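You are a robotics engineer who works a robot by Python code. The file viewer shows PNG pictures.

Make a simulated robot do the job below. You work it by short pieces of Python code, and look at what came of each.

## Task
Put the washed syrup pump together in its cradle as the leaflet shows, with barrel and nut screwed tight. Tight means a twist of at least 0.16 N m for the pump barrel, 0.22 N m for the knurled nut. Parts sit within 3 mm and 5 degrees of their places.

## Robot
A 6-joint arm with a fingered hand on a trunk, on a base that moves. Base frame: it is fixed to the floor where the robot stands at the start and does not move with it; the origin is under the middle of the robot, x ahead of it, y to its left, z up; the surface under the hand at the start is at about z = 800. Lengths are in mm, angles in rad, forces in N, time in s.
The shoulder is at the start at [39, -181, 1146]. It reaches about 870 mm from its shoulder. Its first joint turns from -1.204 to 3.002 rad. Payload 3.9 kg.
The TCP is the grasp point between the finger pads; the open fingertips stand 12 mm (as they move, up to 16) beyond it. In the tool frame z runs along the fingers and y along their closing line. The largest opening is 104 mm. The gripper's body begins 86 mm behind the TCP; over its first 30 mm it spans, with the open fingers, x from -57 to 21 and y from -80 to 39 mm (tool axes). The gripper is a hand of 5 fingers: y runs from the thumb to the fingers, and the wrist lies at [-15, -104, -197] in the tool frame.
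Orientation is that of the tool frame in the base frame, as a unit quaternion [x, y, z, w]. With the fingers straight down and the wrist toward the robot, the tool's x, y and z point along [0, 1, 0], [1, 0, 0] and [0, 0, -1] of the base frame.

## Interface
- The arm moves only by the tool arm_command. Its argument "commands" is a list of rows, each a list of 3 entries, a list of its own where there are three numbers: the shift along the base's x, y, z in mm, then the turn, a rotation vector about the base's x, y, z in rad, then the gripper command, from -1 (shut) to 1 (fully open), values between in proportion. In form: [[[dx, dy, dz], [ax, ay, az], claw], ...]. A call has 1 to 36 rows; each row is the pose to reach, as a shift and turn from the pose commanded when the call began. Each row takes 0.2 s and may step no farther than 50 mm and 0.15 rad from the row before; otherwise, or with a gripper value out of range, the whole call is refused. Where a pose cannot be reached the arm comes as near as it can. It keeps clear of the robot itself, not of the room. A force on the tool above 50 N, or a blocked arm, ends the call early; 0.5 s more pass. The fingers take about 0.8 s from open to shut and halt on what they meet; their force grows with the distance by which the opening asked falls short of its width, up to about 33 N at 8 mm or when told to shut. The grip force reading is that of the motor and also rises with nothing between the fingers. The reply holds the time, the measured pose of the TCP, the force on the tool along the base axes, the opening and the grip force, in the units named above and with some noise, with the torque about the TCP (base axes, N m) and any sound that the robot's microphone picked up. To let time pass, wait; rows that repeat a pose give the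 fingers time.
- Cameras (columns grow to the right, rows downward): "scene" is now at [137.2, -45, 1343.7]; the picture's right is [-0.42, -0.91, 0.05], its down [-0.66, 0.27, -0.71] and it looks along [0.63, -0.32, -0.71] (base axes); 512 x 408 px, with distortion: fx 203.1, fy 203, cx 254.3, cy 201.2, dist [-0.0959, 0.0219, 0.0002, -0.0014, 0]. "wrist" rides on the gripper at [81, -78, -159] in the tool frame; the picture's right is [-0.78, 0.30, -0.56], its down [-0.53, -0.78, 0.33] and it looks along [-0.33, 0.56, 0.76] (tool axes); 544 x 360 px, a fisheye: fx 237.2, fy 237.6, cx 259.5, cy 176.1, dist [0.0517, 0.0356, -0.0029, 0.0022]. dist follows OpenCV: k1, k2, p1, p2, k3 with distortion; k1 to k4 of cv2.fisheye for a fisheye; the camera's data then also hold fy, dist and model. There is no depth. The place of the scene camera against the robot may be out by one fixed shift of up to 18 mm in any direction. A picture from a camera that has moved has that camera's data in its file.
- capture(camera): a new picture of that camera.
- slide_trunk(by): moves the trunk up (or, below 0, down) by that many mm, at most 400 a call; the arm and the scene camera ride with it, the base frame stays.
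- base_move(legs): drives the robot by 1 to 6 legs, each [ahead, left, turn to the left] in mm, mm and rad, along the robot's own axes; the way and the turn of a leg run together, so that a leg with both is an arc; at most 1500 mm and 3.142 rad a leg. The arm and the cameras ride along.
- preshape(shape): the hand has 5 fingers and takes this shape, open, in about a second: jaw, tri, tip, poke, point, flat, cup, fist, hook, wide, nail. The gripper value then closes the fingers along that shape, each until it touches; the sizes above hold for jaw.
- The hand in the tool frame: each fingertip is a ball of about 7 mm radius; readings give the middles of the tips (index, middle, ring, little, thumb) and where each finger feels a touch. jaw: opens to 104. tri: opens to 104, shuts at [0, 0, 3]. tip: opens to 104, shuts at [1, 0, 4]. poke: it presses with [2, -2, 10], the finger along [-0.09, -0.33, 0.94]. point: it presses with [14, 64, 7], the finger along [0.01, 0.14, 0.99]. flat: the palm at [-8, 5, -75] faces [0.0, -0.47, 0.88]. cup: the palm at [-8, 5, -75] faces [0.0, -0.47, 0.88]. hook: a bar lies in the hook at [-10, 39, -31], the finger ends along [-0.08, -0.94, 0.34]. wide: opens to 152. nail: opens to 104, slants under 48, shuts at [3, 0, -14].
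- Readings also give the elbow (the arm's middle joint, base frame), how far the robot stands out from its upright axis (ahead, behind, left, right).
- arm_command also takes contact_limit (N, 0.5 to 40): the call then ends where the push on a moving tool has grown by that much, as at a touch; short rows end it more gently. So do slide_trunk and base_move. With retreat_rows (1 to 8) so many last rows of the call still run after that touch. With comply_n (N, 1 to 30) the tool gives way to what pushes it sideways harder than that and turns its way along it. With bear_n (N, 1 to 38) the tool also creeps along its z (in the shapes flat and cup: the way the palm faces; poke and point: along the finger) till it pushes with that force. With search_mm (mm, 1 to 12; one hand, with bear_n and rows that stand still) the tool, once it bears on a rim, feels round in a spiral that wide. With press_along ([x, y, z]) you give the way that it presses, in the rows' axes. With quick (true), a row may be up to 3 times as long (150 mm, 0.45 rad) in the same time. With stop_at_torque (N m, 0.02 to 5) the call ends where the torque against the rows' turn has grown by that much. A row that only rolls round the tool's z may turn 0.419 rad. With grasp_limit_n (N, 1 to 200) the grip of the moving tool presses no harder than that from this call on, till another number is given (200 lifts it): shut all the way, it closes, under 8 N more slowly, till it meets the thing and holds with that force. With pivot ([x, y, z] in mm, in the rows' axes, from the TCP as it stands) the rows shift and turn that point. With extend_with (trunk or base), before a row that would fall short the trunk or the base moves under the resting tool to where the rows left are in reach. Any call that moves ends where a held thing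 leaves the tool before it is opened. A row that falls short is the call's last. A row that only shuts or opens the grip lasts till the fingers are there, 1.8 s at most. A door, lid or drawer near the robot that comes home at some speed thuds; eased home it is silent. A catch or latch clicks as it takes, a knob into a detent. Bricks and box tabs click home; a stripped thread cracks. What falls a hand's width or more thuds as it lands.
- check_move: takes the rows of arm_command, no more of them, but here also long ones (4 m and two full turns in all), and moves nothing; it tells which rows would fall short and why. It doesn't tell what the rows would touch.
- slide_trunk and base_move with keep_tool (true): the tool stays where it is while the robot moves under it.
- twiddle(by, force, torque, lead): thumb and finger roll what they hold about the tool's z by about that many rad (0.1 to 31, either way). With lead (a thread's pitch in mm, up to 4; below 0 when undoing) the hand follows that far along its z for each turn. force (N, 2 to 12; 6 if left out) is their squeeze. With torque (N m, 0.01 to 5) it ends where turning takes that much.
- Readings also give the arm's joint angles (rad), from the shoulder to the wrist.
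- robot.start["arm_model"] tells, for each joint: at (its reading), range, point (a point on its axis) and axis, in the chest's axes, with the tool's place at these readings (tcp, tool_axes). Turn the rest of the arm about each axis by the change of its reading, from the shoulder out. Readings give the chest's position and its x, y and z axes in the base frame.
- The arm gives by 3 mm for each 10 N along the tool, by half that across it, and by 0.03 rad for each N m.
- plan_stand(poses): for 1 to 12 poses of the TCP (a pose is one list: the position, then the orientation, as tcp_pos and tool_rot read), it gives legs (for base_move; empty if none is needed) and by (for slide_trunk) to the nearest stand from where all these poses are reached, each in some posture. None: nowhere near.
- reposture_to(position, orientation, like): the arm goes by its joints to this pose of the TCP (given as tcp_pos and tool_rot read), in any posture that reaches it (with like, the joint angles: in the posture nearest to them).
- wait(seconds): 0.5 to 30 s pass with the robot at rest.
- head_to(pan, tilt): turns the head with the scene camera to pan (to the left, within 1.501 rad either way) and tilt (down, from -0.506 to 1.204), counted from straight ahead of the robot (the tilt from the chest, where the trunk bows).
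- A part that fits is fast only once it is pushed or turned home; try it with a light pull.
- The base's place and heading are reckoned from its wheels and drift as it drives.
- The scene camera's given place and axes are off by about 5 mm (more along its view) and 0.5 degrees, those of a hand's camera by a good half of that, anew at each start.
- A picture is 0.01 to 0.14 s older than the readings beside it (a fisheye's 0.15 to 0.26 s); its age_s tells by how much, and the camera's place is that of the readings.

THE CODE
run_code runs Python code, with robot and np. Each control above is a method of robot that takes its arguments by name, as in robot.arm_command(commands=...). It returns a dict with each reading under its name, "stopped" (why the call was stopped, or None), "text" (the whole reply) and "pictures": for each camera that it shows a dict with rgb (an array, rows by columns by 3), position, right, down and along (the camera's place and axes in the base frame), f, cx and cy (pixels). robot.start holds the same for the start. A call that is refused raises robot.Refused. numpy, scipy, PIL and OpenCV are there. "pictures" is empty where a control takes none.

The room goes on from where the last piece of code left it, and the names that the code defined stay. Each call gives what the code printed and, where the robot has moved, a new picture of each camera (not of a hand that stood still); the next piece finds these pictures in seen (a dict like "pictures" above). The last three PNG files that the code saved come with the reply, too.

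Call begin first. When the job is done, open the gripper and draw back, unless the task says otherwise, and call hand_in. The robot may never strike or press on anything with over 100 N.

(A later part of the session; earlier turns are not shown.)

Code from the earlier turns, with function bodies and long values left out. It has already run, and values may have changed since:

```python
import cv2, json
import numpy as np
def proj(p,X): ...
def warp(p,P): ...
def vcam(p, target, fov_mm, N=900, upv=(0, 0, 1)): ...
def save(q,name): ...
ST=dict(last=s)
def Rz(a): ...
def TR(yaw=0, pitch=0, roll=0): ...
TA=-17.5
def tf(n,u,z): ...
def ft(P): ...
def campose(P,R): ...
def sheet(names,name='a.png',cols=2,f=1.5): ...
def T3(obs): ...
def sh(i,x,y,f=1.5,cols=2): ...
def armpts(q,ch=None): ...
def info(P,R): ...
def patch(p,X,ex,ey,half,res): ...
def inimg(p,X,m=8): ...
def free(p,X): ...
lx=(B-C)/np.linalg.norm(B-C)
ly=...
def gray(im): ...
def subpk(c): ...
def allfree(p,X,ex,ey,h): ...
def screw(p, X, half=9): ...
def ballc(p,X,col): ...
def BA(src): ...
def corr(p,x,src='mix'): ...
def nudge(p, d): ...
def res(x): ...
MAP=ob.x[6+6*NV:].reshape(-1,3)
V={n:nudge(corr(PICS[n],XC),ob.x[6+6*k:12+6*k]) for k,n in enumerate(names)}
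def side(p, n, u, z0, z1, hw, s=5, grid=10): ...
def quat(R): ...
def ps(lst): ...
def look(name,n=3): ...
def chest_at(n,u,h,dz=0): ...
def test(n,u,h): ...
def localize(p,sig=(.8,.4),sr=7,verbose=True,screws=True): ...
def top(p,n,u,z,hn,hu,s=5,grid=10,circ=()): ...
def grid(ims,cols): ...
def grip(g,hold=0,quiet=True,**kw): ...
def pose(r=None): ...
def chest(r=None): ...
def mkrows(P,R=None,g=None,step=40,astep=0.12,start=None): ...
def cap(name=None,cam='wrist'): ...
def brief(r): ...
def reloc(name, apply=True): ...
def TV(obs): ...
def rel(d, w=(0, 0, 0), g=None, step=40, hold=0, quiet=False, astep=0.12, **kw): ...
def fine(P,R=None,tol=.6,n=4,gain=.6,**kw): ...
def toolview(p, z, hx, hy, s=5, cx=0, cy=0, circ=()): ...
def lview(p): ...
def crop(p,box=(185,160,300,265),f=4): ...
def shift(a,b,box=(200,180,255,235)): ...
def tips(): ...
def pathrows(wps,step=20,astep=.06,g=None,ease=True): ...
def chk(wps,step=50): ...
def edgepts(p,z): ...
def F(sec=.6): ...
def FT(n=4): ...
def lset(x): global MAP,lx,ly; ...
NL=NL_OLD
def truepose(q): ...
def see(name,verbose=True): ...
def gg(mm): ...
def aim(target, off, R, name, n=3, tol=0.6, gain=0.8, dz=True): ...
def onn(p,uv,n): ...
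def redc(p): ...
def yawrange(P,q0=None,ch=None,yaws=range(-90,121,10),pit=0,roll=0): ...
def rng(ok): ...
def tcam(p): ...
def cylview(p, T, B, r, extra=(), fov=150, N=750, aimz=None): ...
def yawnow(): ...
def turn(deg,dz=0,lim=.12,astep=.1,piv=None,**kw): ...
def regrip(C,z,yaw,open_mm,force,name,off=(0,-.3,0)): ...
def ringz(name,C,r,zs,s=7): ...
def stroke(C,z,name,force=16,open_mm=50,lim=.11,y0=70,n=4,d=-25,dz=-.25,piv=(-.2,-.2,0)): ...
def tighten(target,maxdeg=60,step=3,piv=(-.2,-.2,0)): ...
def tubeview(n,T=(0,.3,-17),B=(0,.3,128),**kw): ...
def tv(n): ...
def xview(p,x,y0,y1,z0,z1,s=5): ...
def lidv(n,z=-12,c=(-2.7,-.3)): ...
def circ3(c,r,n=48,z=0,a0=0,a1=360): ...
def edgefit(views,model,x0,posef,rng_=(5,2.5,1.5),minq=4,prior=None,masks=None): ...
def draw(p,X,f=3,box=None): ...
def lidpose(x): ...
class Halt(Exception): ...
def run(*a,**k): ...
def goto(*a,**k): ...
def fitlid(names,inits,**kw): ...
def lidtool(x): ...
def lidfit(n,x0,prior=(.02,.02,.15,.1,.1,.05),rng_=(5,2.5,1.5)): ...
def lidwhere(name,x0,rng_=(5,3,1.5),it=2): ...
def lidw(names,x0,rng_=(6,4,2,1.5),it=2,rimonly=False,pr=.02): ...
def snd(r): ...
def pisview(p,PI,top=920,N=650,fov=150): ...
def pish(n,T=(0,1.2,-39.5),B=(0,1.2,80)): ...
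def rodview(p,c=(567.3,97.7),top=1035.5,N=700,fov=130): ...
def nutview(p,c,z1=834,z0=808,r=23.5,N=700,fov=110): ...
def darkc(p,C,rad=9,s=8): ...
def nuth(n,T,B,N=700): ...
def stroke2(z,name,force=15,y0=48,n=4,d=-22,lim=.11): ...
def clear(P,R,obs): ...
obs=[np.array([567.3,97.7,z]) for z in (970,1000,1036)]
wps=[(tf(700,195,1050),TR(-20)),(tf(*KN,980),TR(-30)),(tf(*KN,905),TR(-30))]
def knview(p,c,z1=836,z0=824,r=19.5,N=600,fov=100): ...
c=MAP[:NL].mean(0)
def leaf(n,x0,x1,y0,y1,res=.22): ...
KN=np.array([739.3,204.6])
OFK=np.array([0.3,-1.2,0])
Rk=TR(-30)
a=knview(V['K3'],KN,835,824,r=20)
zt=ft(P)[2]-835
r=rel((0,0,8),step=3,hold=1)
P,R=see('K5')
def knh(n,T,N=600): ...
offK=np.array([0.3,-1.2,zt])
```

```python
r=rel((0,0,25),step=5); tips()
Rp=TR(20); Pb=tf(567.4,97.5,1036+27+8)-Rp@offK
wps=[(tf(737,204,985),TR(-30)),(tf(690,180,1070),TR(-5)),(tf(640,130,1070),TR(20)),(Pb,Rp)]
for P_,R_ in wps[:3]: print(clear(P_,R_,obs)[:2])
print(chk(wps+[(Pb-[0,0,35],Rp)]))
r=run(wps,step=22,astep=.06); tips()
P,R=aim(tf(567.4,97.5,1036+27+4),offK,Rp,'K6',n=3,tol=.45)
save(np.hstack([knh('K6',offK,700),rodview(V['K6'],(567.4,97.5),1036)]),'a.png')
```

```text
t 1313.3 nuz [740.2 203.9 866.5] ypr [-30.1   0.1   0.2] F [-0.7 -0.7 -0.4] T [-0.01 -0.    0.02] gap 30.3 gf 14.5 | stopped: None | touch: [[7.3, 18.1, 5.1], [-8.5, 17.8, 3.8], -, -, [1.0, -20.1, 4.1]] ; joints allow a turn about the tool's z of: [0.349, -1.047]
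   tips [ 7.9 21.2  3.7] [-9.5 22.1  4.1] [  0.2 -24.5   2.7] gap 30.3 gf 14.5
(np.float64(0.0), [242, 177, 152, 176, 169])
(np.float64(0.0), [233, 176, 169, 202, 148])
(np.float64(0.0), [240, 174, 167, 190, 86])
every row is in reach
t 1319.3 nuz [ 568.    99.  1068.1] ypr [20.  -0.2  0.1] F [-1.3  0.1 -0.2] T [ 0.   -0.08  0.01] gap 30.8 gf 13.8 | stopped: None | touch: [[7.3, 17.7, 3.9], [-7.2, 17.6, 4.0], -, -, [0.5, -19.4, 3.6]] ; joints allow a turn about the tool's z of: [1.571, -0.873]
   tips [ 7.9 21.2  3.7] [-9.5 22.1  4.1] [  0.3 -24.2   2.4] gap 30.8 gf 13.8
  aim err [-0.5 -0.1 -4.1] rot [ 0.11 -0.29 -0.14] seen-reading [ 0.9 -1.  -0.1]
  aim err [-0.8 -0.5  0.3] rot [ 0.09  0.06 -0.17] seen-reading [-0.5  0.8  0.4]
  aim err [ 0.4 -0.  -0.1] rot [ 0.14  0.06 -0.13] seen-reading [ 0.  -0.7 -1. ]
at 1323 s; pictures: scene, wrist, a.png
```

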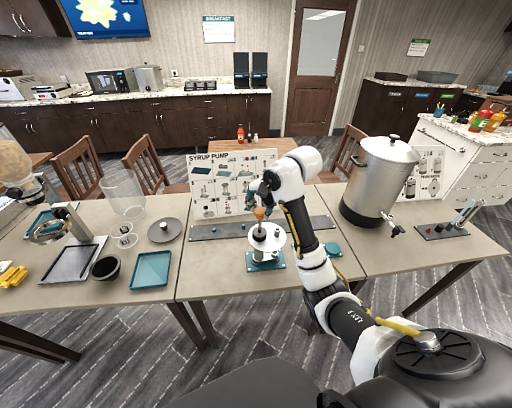

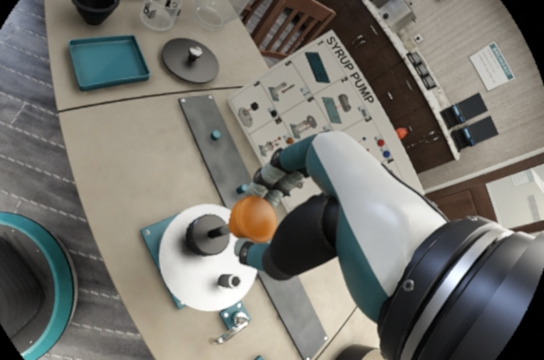

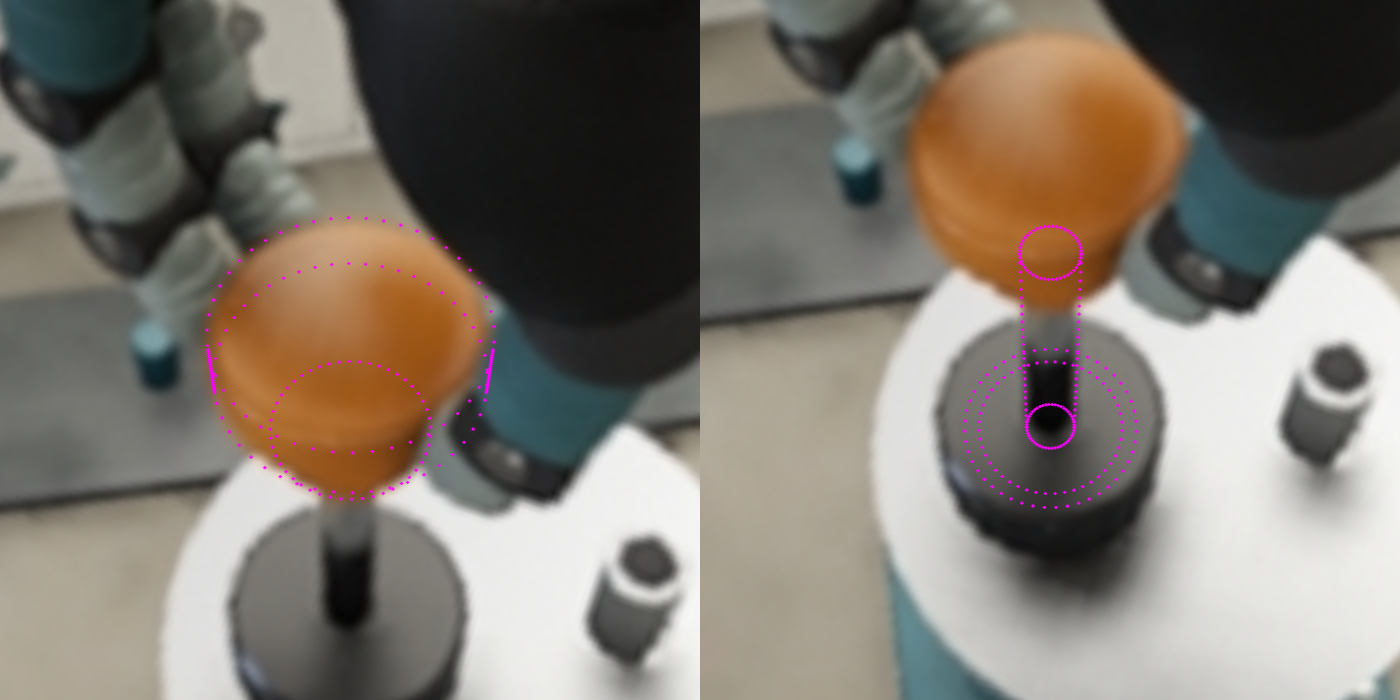

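```python
r=rel((0.2,0,-28),step=1,contact_limit=3); print(snd(r)); print(FT(2)); tips()
P,R=see('K7'); print('knob top',ft(P+R@offK).round(1))
save(np.hstack([knh('K7',offK,700),rodview(V['K7'],(567.4,97.5),1036)]),'a.png')
```

```text
t 1327.2 nuz [ 568.    98.7 1048.4] ypr [20.1 -0.   0. ] F [ 0.6 -0.   1.4] T [ 0.02  0.02 -0.01] gap 30.8 gf 13.7 | stopped: stopped in row 21: the force on the tool changed by as much as was asked; the commanded pose now lies on the row's line, as far along as the tool got | touch: [[7.5, 18.2, 5.6], [-7.0, 17.9, 3.7], -, -, [-0.1, -19.4, 3.9]] ; joints allow a turn about the tool's z of: [1.745, -0.873] ; heard: snap ; stopped in row 21: the force on the tool changed by as much as was asked; the commanded pose now lies on the row's line, as far along as the tool got
[('heard', 'snap'), ('stopped in row 21', "the force on the tool changed by as much as was asked; the commanded pose now lies on the row's line, as far along as the tool got")]
(array([-0.15, -0.18,  1.09]), array([ 0.006, -0.003,  0.01 ]))
   tips [ 7.9 21.2  3.7] [-7.9 22.8  4. ] [  0.7 -24.9   2.8] gap 30.8 gf 14.1
loc: leaflet 69 screws 1 shift(n,u,z) [ 0.  -0.2  0.1] rot deg [-0.09 -0.02  0.  ] rms 0.07
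  seen tcp [ 568.6   97.9 1048.3] ypr [20.13 -0.03 -0.14] minus reading [ 0.6 -0.9 -0.1]
knob top [ 567.5   97.4 1051.3]
at 1329 s; pictures: scene, wrist, a.png
```

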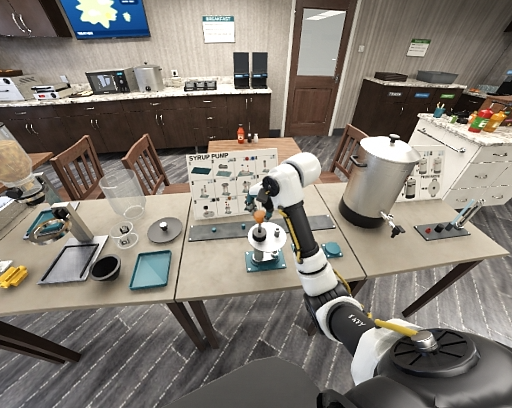

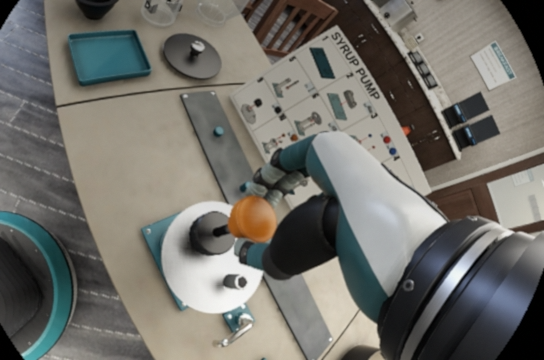

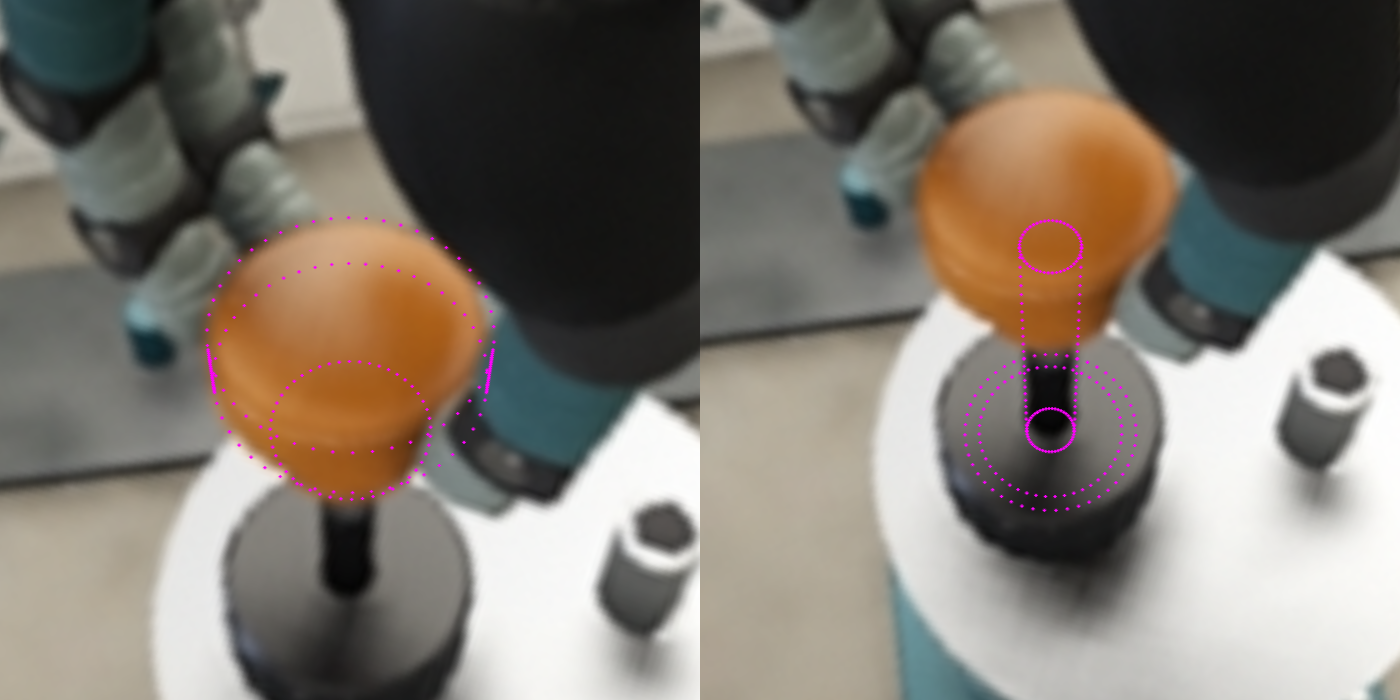

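```python
for k in range(3):
    r=rel((0,0,-1),hold=1,quiet=True); f,t=FT(2); print(ft(pose()[0]).round(1),f,snd(r))
    if f[2]>6: break
n_=k+1
r=rel((0,0,n_),hold=1,quiet=True); print(FT(2))
up_=0
for k in range(4):
    r=rel((0,0,1),hold=1,quiet=True); up_+=1; f,t=FT(3); print(ft(pose()[0]).round(1),f,snd(r))
    if f[2]<-2.5: break
r=rel((0,0,-up_),step=1,hold=1,quiet=True); print(FT(2))
P,R=see('K8'); print('knob top',ft(P+R@offK).round(1))
r=grip(gg(58),hold=3); print(snd(r))
r=rel((0,0,25),step=8)
P,R=see('K9')
save(np.hstack([knh('K8',offK,700),cylview(V['K9'],tf(567.4,97.5,1051),tf(567.4,97.5,1040),20,extra=[(-16,12.5)],fov=120,N=700)]),'a.png')
```

```text
[ 568.3   99.1 1048.2] [-0.06 -0.11  2.96] []
[ 568.1   99.3 1048.5] [-0.02 -0.15  4.78] []
[ 569.7   97.1 1047.4] [-0.13  0.24  6.42] []
(array([-0.03,  0.07,  2.22]), array([0.024, 0.007, 0.005]))
[ 569.3   99.2 1048.8] [-0.06  0.07  0.16] []
[ 567.8   99.  1049.6] [-0.19 -0.12 -0.82] []
[ 568.5   98.8 1049.8] [ 0.17 -0.17 -1.09] []
[ 569.    99.5 1050.5] [-0.07  0.06 -0.94] []
(array([ 0.54, -0.02,  3.22]), array([ 0.019, -0.026, -0.015]))
loc: leaflet 69 screws 1 shift(n,u,z) [ 0.5 -0.9 -0.5] rot deg [-0.06  0.04 -0.04] rms 0.09
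  seen tcp [ 568.1   98.1 1048.1] ypr [20.14  0.13 -0.23] minus reading [ 0.8 -1.3 -1.3]
knob top [ 566.9   97.6 1051.1]
[]
t 1349.4 nuz [ 566.3   98.7 1072. ] ypr [20.  -0.1 -0.1] F [ 0.6 -0.3 -0.2] T [-0.02 -0.02 -0.02] gap 59.9 gf 0.0 | stopped: None | joints allow a turn about the tool's z of: [1.571, -0.873]
loc: leaflet 64 screws 1 shift(n,u,z) [ 0.5 -0.6  0.1] rot deg [-0.06 -0.07 -0.02] rms 0.08
  seen tcp [ 567.6   97.1 1071.6] ypr [20.13 -0.   -0.18] minus reading [ 1.5 -1.8 -0.1]
at 1350 s; pictures: scene, wrist, a.png
```

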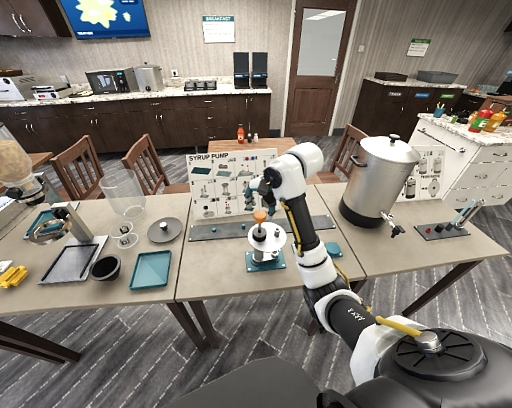

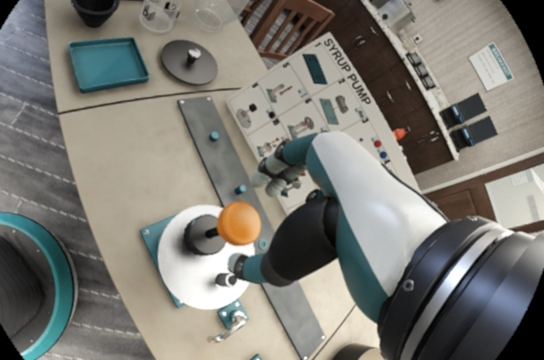

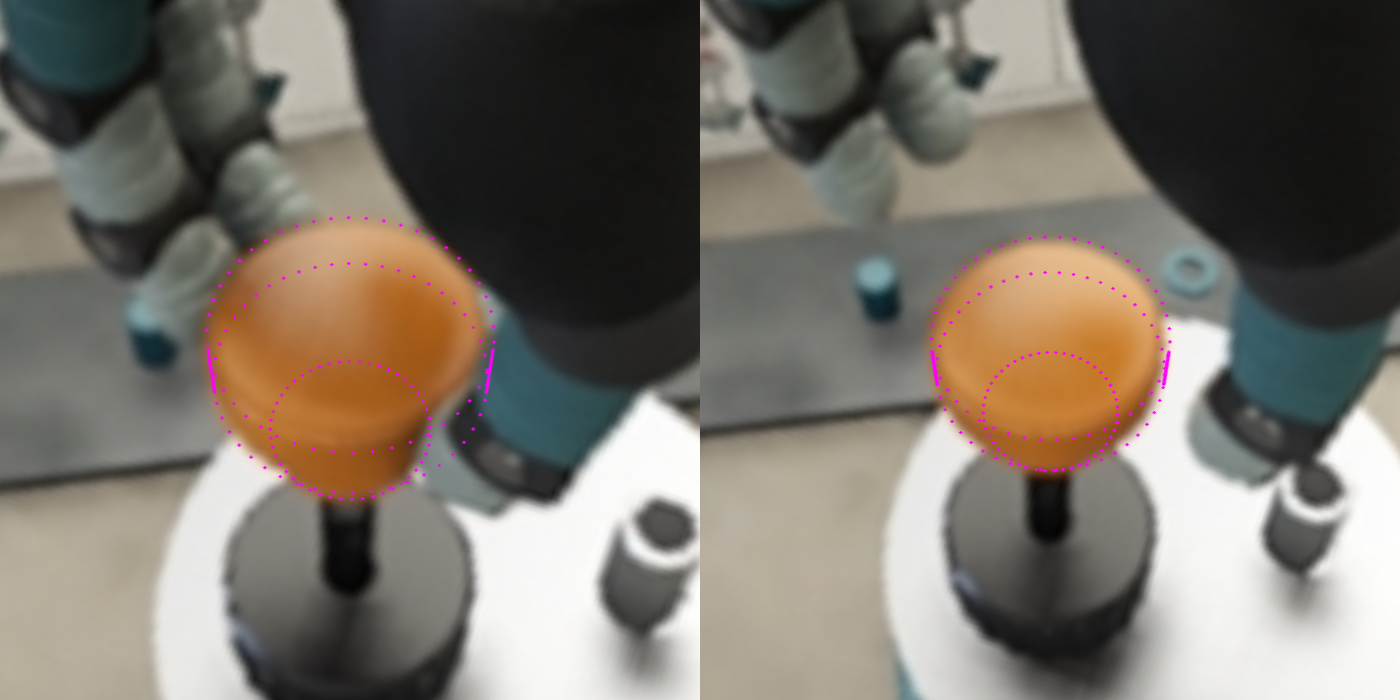

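```python
r=run([(tf(600,20,1085),TR(20)),(tf(620,-70,1040),TR(20)),(tf(615,-80,935),TR(20))],step=25,astep=.08)
P,R=see('T0')
r=run([(tf(600,-75,925),TR(68))],step=20,astep=.1)
P,R=see('T1')
r=run([(tf(640,-135,925),TR(-10))],step=20,astep=.12)
P,R=see('T2')
ims=[vcam(V[n],tf(575,-75,845),120,600,upv=np.array([0,0,1.]))['rgb'] for n in ('T0','T1','T2','Q3','Q1','N1')]
save(np.vstack([np.hstack(ims[:3]),np.hstack(ims[3:])]),'a.png')
for n in ('T0','T1','T2','Q3','Q1','N1'): print(n,ft(V[n]['position']).round())
```

```text
t 1354.2 nuz [616.1 -82.1 935.8] ypr [20.  -0.1 -0.1] F [-0.4  0.6 -0.5] T [-0.01  0.01 -0.02] gap 59.9 gf 0.1 | stopped: None | joints allow a turn about the tool's z of: [2.269, -1.222]
loc: leaflet 86 screws 2 shift(n,u,z) [0.5 1.1 0.1] rot deg [ 0.03 -0.05 -0.04] rms 0.07
  seen tcp [616.8 -80.6 936.6] ypr [20.14  0.01 -0.1 ] minus reading [0.8 1.2 0.5]
t 1357.5 nuz [601.1 -73.4 924. ] ypr [67.8  0.4  0.2] F [-0.2  0.3 -0.9] T [-0.04  0.02 -0.01] gap 59.9 gf 0.1 | stopped: None | joints allow a turn about the tool's z of: [3.142, -0.349]
loc: leaflet 76 screws 2 shift(n,u,z) [ 0.3  1.3 -0.4] rot deg [-0.06  0.04 -0.05] rms 0.08
  seen tcp [602.  -72.8 923.9] ypr [67.72  0.39  0.18] minus reading [ 0.8  0.6 -0.1]
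t 1361.0 nuz [ 639.8 -135.5  925.7] ypr [-9.7 -0.   0.3] F [0.2 0.3 0.2] T [-0.02 -0.02  0.  ] gap 59.9 gf 0.0 | stopped: None | joints allow a turn about the tool's z of: [2.443, -1.396]
loc: leaflet 12 screws 2 shift(n,u,z) [-0.9 -0.   0.1] rot deg [ 0.01 -0.01  0.05] rms 0.07
  seen tcp [ 639.6 -135.3  925.7] ypr [-9.75 -0.16  0.17] minus reading [-0.3  0.3  0.1]
T0 [ 507.  -65. 1095.]
T1 [ 517. -145. 1082.]
T2 [ 552.  -68. 1085.]
Q3 [ 633.  -81. 1046.]
Q1 [ 639.  -72. 1113.]
N1 [ 665. -142. 1029.]
at 1362 s; pictures: scene, wrist, a.png
```

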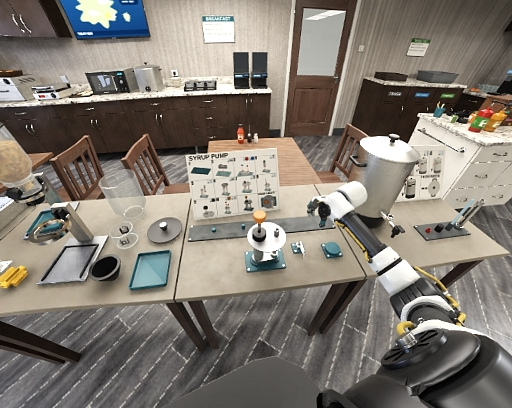

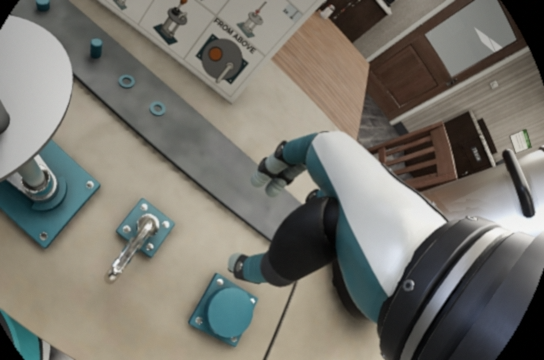

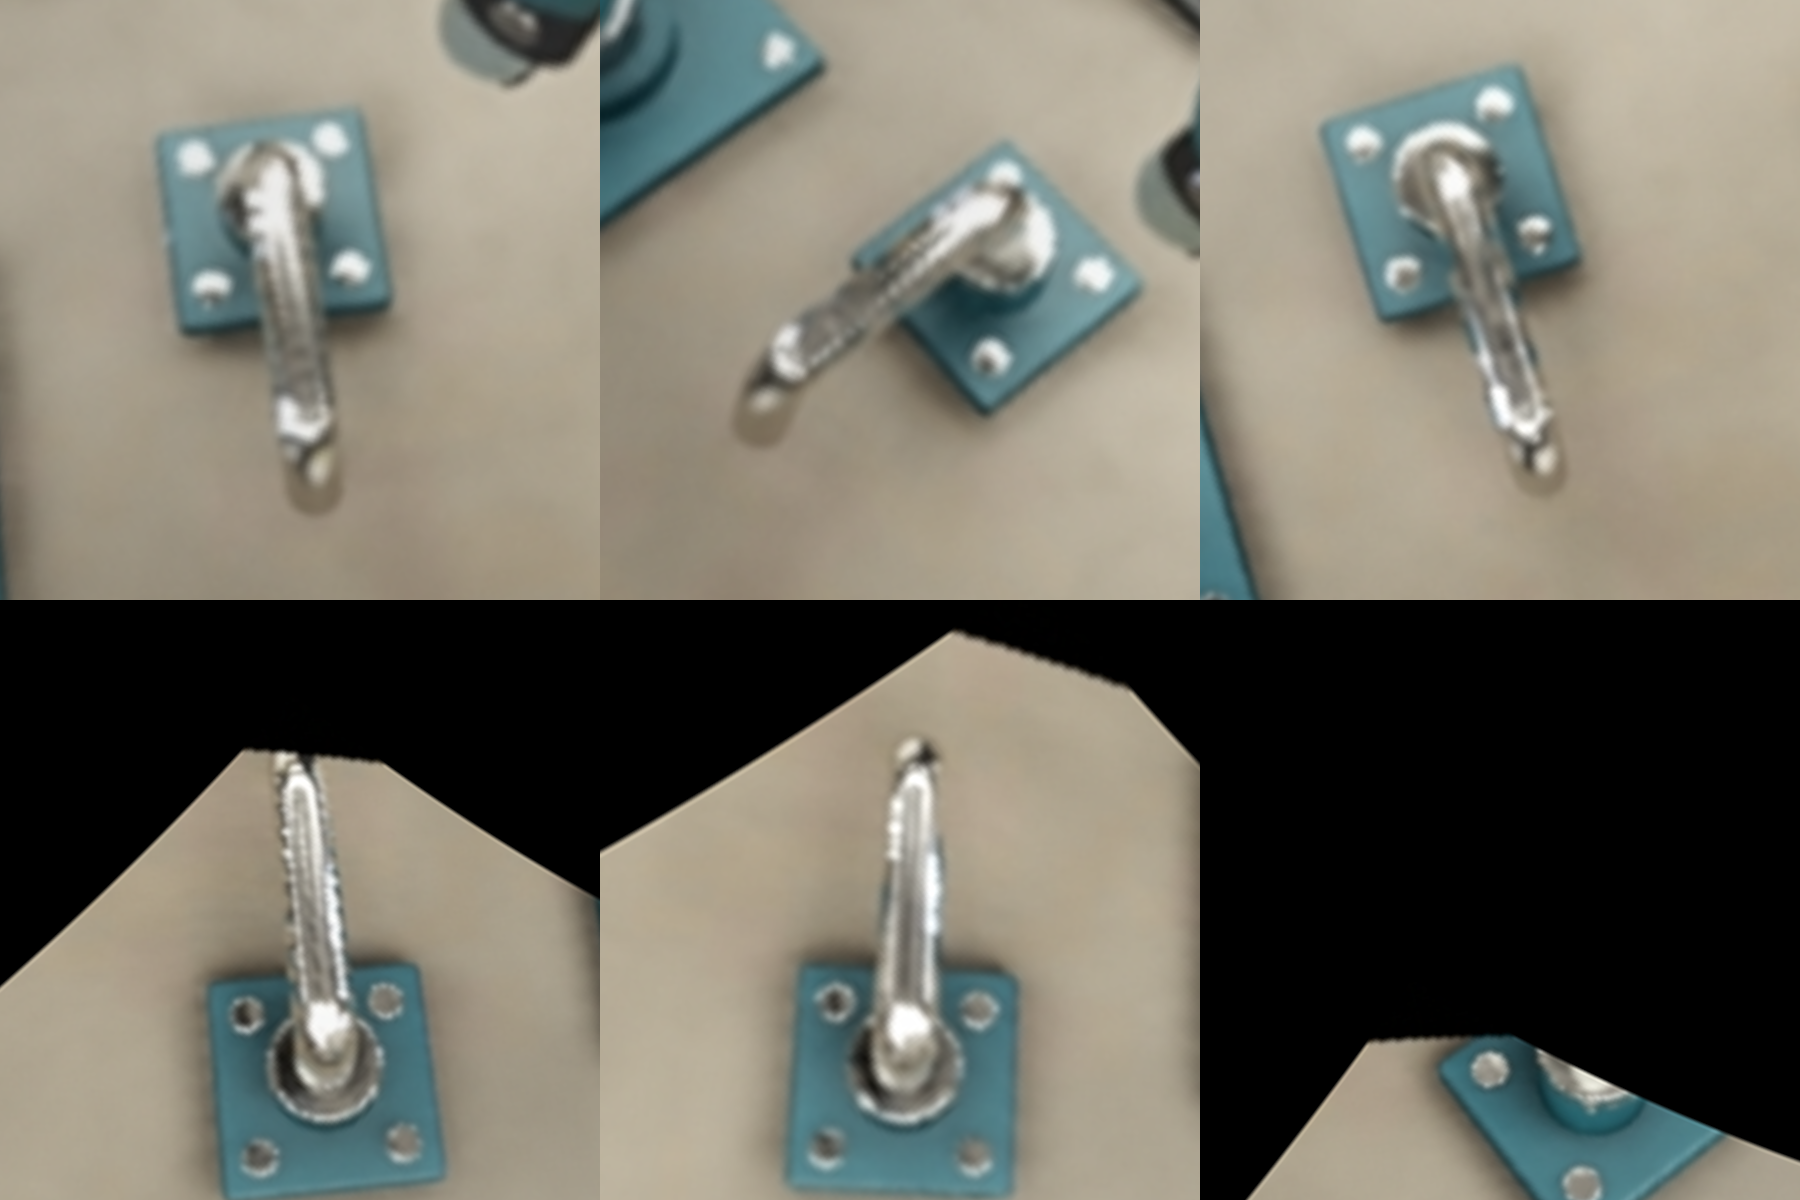

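```python
S0_=tf(580,-75,850); L=[]
for n,p in V.items():
    try:
        if 'position' not in p or np.asarray(p['rgb']).shape[1]!=544: continue
        if not(inimg(p,tf(600,-75,830),8) and inimg(p,tf(535,-75,850),4)): continue
        d=ft(p['position']-S0_); D=np.linalg.norm(d); L.append((abs(d[1])/D/D*300,n,int(D),d.round()))
    except Exception as e: pass
L.sort(key=lambda a:-a[0]); print(L[:14])
def plane_u(p,u,n0=515,n1=630,z0=795,z1=890,s=5):
    ns=np.arange(n0,n1,1/s); zs=np.arange(z1,z0,-1/s)
    P=np.stack(np.broadcast_arrays(ns[None,:],u+0.,zs[:,None]),-1)@Rz(TA).T; im=warp(p,P).copy()
    for z in range(int(np.ceil(z0/10)*10),z1,10):
        v=int((z1-z)*s); cv2.putText(im,str(z),(1,v+4),0,.35,(255,255,0),1)
        for a in range(int(np.ceil(n0/10)*10),n1,10): cv2.circle(im,(int((a-n0)*s),v),1,(255,0,0),-1)
    for a in range(int(np.ceil(n0/10)*10),n1,10): cv2.putText(im,str(a),(int((a-n0)*s)-10,10),0,.35,(255,255,0),1)
    return im
ims=[plane_u(V[l[1]],-75) for l in L[:9]]
save(np.vstack([np.hstack(ims[i:i+3]) for i in (0,3,6)]),'a.png')
```

```text
[(np.float64(0.9357740683041973), 'd3', 235, array([-123.,  173.,  102.])), (np.float64(0.898752299804469), 'j3', 264, array([ -92., -209.,  133.])), (np.float64(0.8955890533273683), 'j2', 265, array([ -92., -210.,  134.])), (np.float64(0.879164240544505), 'j4', 268, array([ -90., -211.,  139.])), (np.float64(0.8733395661625393), 'c9', 280, array([-87., 228., 137.])), (np.float64(0.8716813951361571), 'c10', 281, array([-87., 231., 136.])), (np.float64(0.8556770932829147), 'j5', 273, array([ -92., -213.,  144.])), (np.float64(0.8555118483995896), 'j6', 273, array([ -92., -213.,  144.])), (np.float64(0.8353534158098098), 'j1', 273, array([ -92., -209.,  152.])), (np.float64(0.8341194449187398), 'j7', 275, array([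 -58., -212.,  167.])), (np.float64(0.7998020529308242), 'c8', 291, array([-90., 227., 160.])), (np.float64(0.7812986352461476), 'f9', 255, array([-103.,  170.,  160.])), (np.float64(0.7779085876514559), 'i16', 286, array([-145., -213.,  126.])), (np.float64(0.7747606406913866), 'v9', 296, array([ 17., 227., 190.]))]
at 1362 s; pictures: a.png
```

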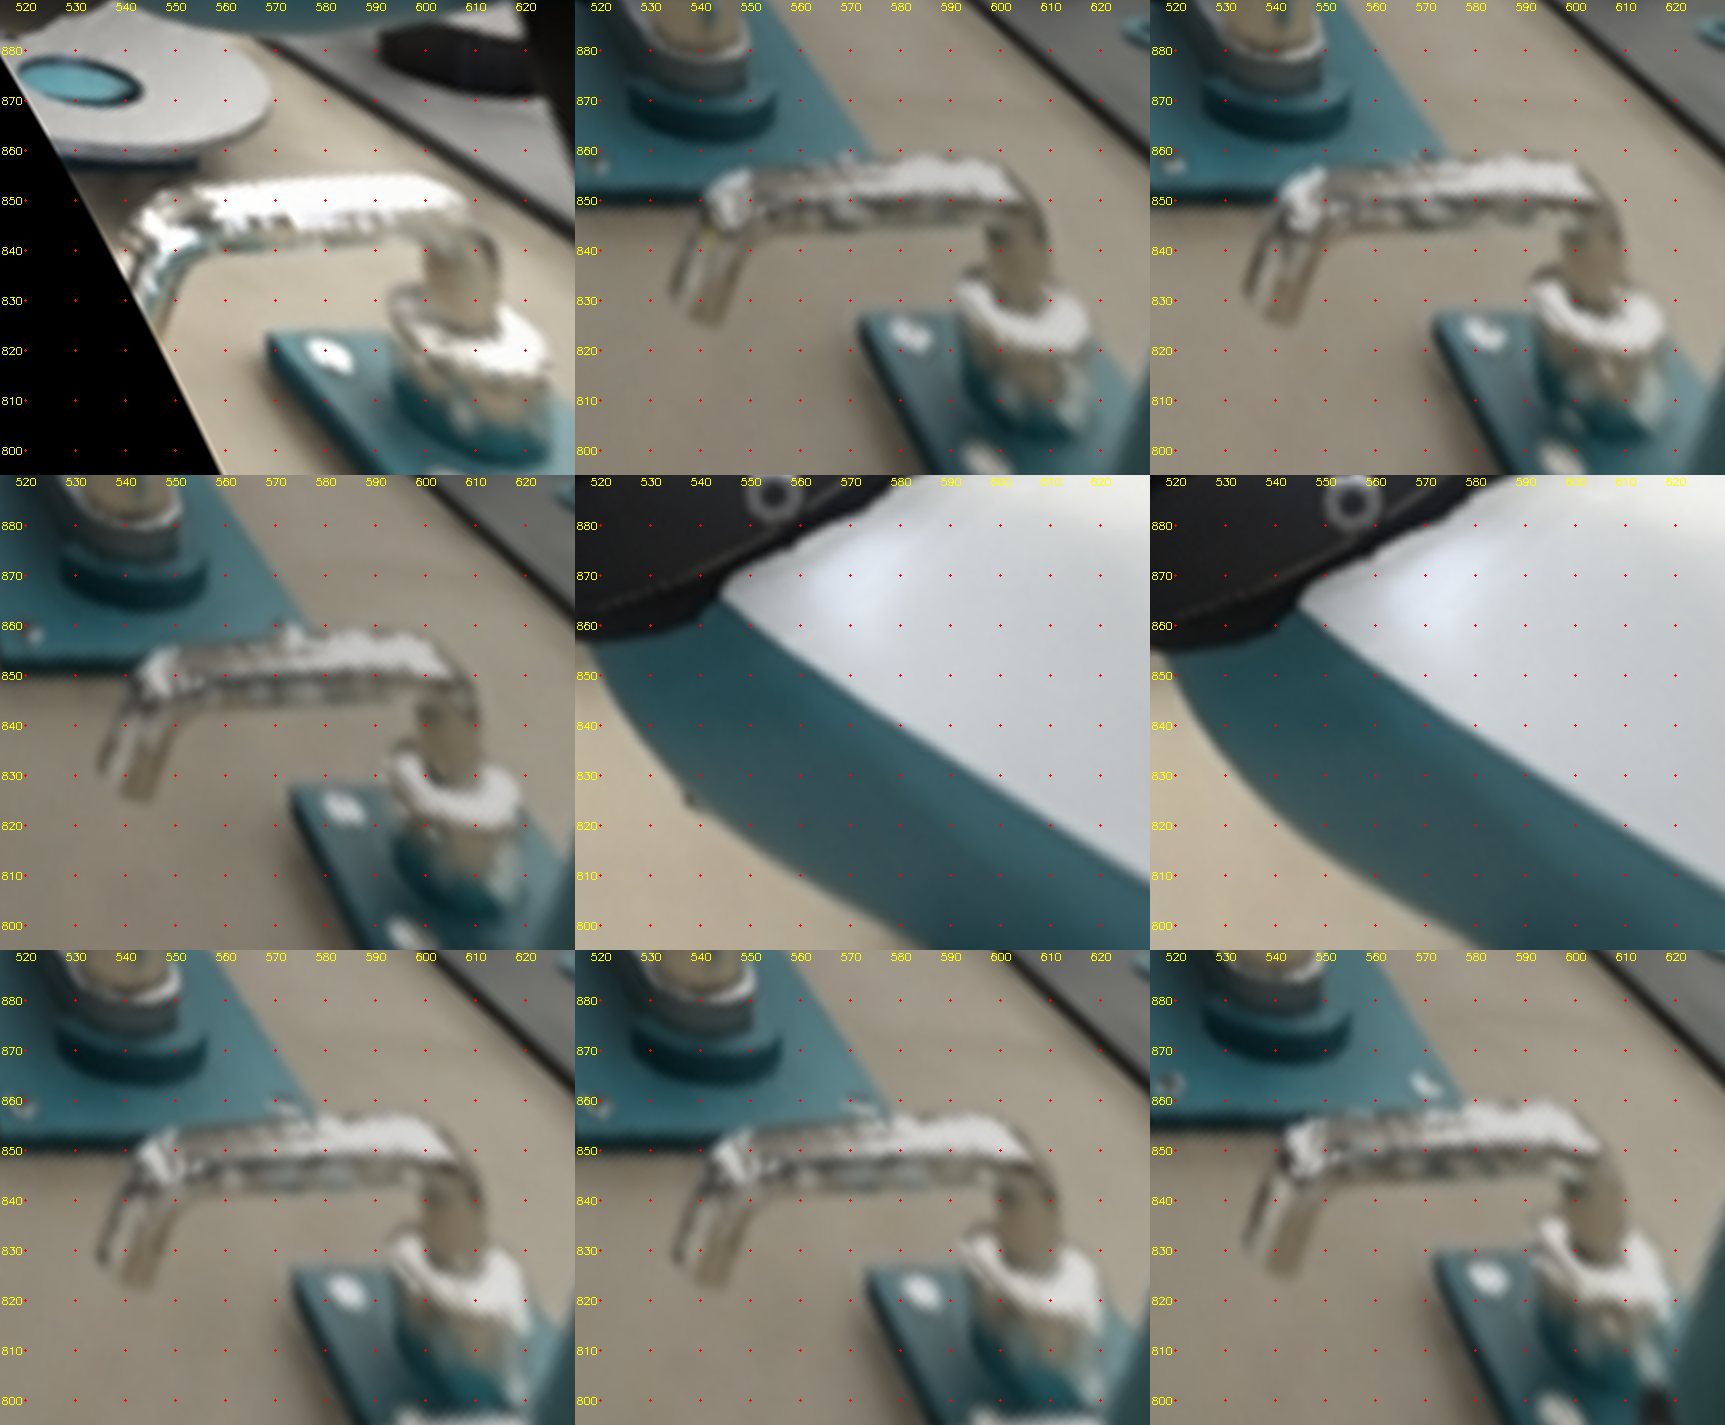

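```python
def spmodel(hz=18,ah=41,L=57,rh=12):
    th=np.linspace(0,2*np.pi,36,endpoint=False)
    ring=lambda z,r:np.c_[r*np.cos(th),r*np.sin(th),np.full(36,z)]
    s=np.linspace(0,1,14)[:,None]
    pts=[np.array([0,0,hz])*(1-s)+np.array([0,0,ah-5])*s,np.array([-4,0,ah+1])*(1-s)+np.array([-L,0,ah-1.5])*s,np.array([-L,0,ah-1.5])*(1-s)+np.array([-L-8,0,ah-22])*s]
    return np.vstack([ring(0,rh),ring(hz,rh)]+pts)
SM=spmodel()
def spview(p,t,R_,N=600,fov=110,M=None):
    M=SM if M is None else M
    q=vcam(p,t+R_@[-25,0,24],fov,N,upv=R_[:,2]); im=q['rgb'].copy()
    for u,v in proj(q,M@R_.T+t): cv2.circle(im,(int(round(u*16)),int(round(v*16))),20,(255,0,255),-1,cv2.LINE_AA,4)
    return im
xs=[605,-74,809.5,-1.0]
def spw(xs): return tf(*xs[:3]),Rz(TA+xs[3])
names=('T0','T1','T2','Q3','Q1','j3')
ims=[spview(V[n],*spw(xs)) for n in names]
save(np.vstack([np.hstack(ims[:3]),np.hstack(ims[3:])]),'a.png')
```

```text
at 1362 s; pictures: a.png
```

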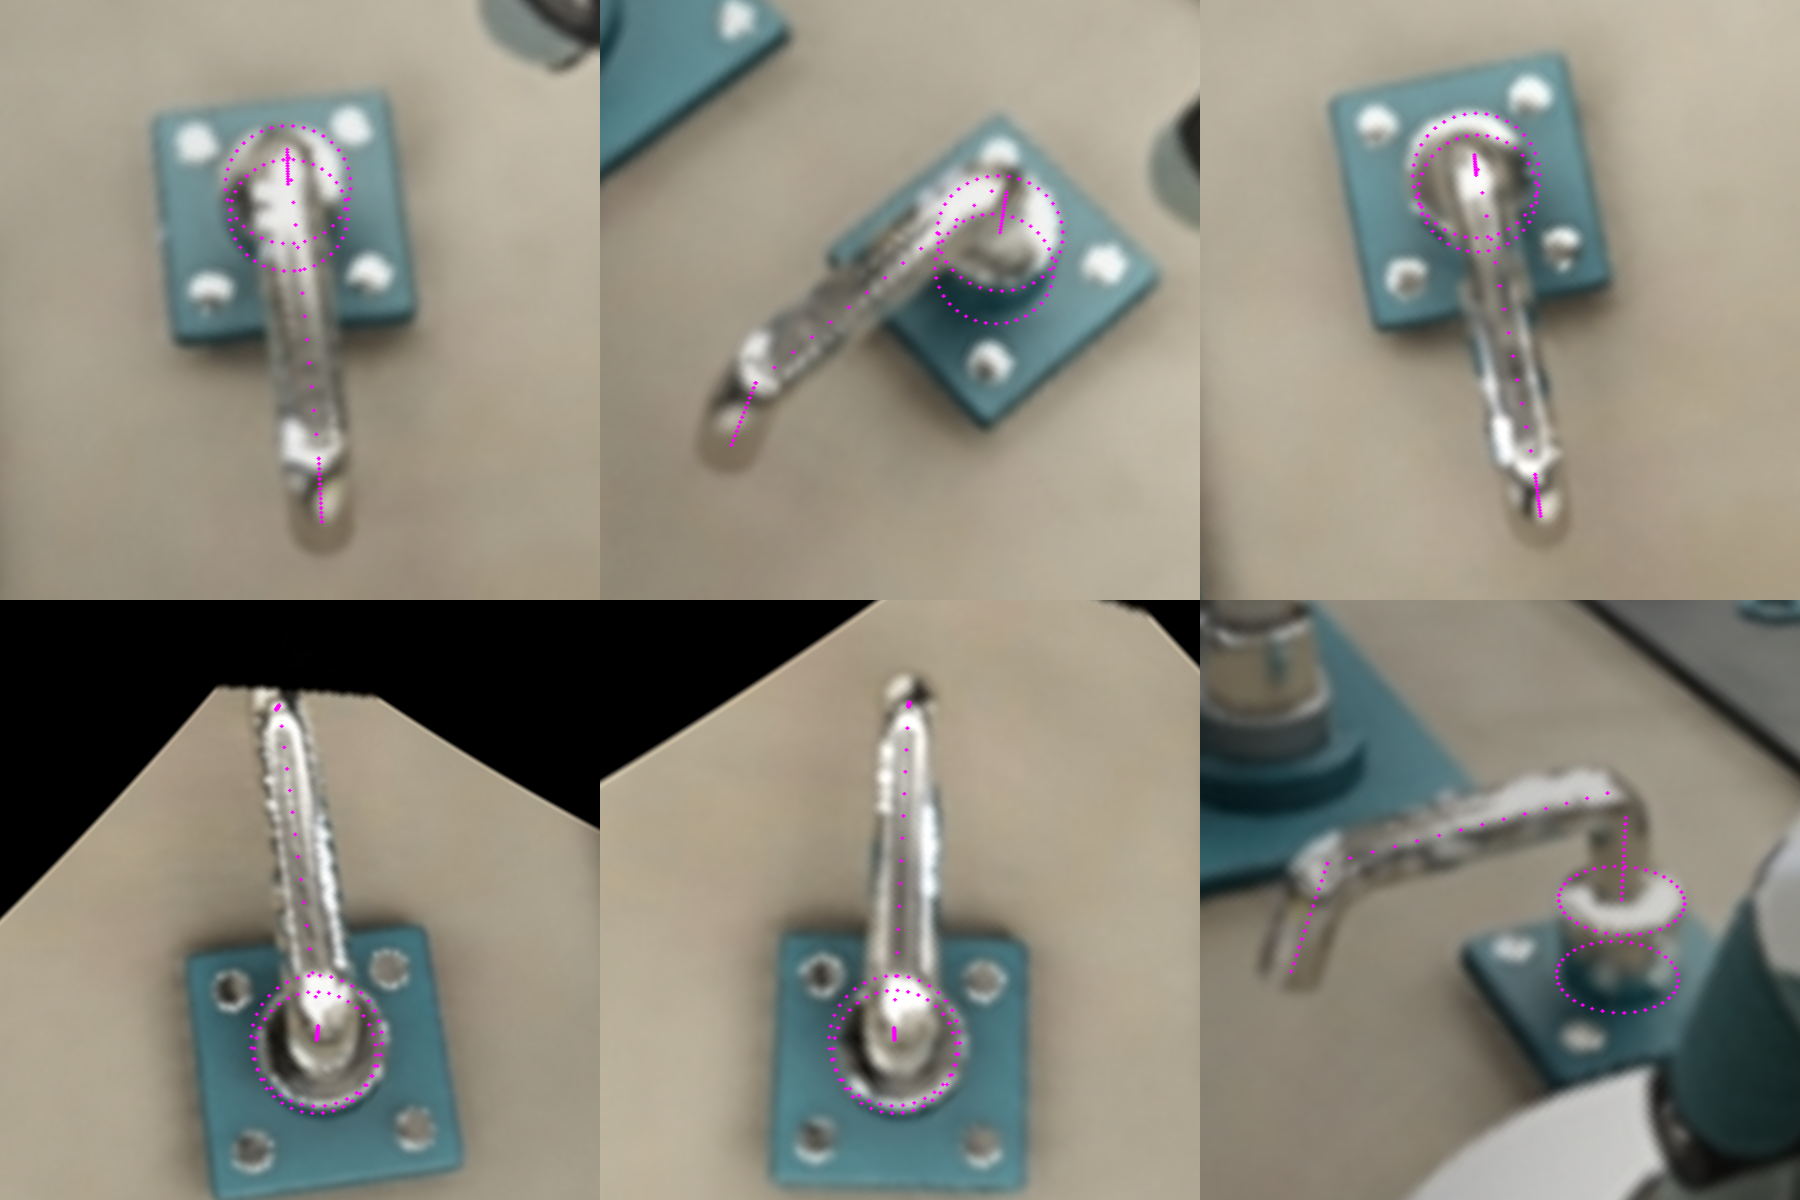

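```python
xs=[605,-73.2,809,-0.7]
Rs=TR(30.5,0,13); OFS=np.array([0.,-0.3,3.5])
Gs=tf(xs[0],xs[1],821)
Ps=Gs-Rs@OFS
Rs2=Rz(-0.5)@Rs; Pp=tf(566,37.7,974)-Rs2@OFS
print(chk([(Ps+[0,0,70],Rs),(Ps,Rs),(Ps+[0,0,180],Rs),(Pp+[0,0,25],Rs2),(Pp-[0,0,5],Rs2)]))
obs=[np.array([567.3,97.7,z]) for z in (970,1000,1036,1050)]
print(clear(Ps,Rs,obs)); print(clear(Pp,Rs2,obs))
r=run([(Ps+[0,0,85],Rs),(Ps+[0,0,55],Rs)],step=20,astep=.1,g=gg(42))
P,R=aim(Gs+[0,0,55],OFS,Rs,'T3',n=2)
save(spview(V['T3'],*spw(xs),N=800,fov=130),'a.png')
```

```text
every row is in reach
(np.float64(0.0), [379, 317, 281, 258, 224], [[271, -139, 1057], [370, -151, 1038], [580, -191, 1013], [595, -159, 970], [606, -74, 824]])
(np.float64(0.0), [402, 316, 213, 164, 60], [[253, -155, 1055], [346, -126, 1085], [540, -79, 1166], [555, -48, 1123], [567, 37, 977]])
t 1364.4 nuz [608.  -74.5 878.1] ypr [30.4  0.1 12.6] F [-0.6 -0.3  0.2] T [-0.01 -0.    0.02] gap 44.0 gf 0.1 | stopped: None | joints allow a turn about the tool's z of: [3.142, -0.698]
  aim err [-0.7  0.5  1.8] rot [0.28 0.36 0.02] seen-reading [-1.5  0.4 -0.5]
  aim err [-0.8 -0.5  0.5] rot [-0.26  0.39  0.06] seen-reading [ 0.3 -0.3 -1.3]
at 1366 s; pictures: scene, wrist, a.png
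```

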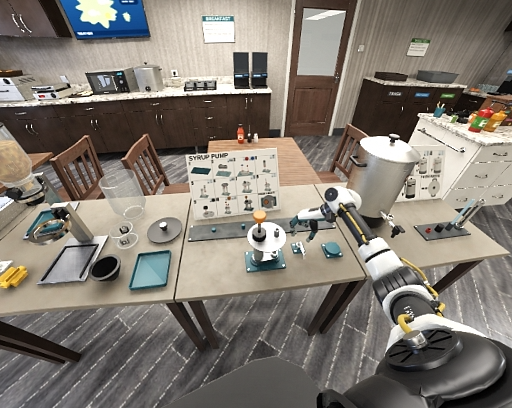

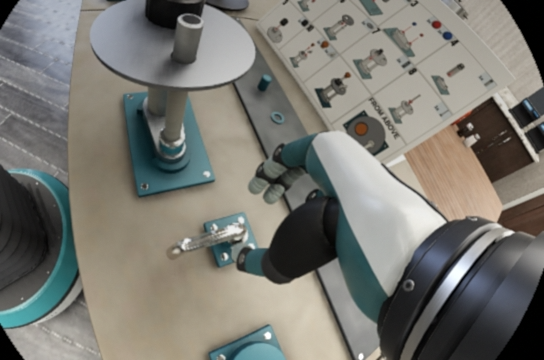

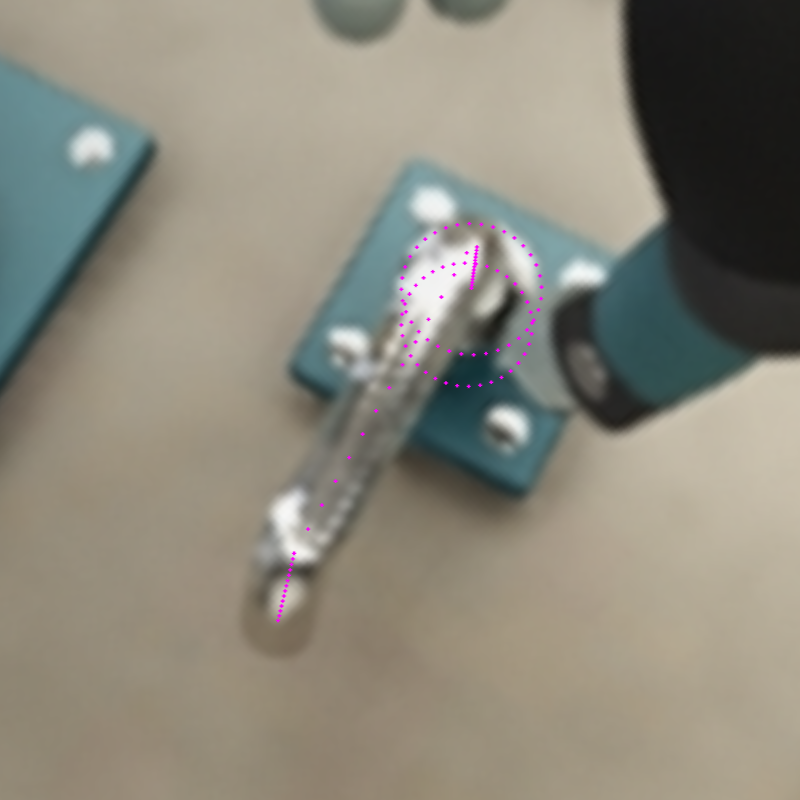

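```python
r=rel((-0.5,-0.3,-53),step=3,contact_limit=2)
if not r['stopped']:
    P,R=aim(Gs,OFS,Rs,'T4',n=3,tol=.5)
    print(FT(1),ST['last'].get('touch'))
else: P,R=see('T4')
save(spview(V['T4'],*spw(xs),N=800,fov=130),'a.png')
```

```text
t 1369.8 nuz [605.8 -72.8 827.2] ypr [30.4  0.4 12.9] F [-0.1 -0.   0.3] T [-0.01 -0.03  0.02] gap 44.0 gf 0.1 | stopped: None | joints allow a turn about the tool's z of: [2.793, -0.524]
  aim err [ 0.4 -1.3 -3.1] rot [-0.26  0.34  0.07] seen-reading [-0.4  0.6  0.2]
  aim err [ 0.6 -0.3 -0.5] rot [ 0.12 -0.32  0.05] seen-reading [ 0.3 -0.4 -0. ]
  aim err [ 0.2  0.5 -0.5] rot [ 0.14  0.08 -0.01] seen-reading [-0.1  0.1 -0.3]
(array([0.54, 0.13, 0.22]), array([ 0.025, -0.013,  0.02 ])) None
at 1373 s; pictures: scene, wrist, a.png
```

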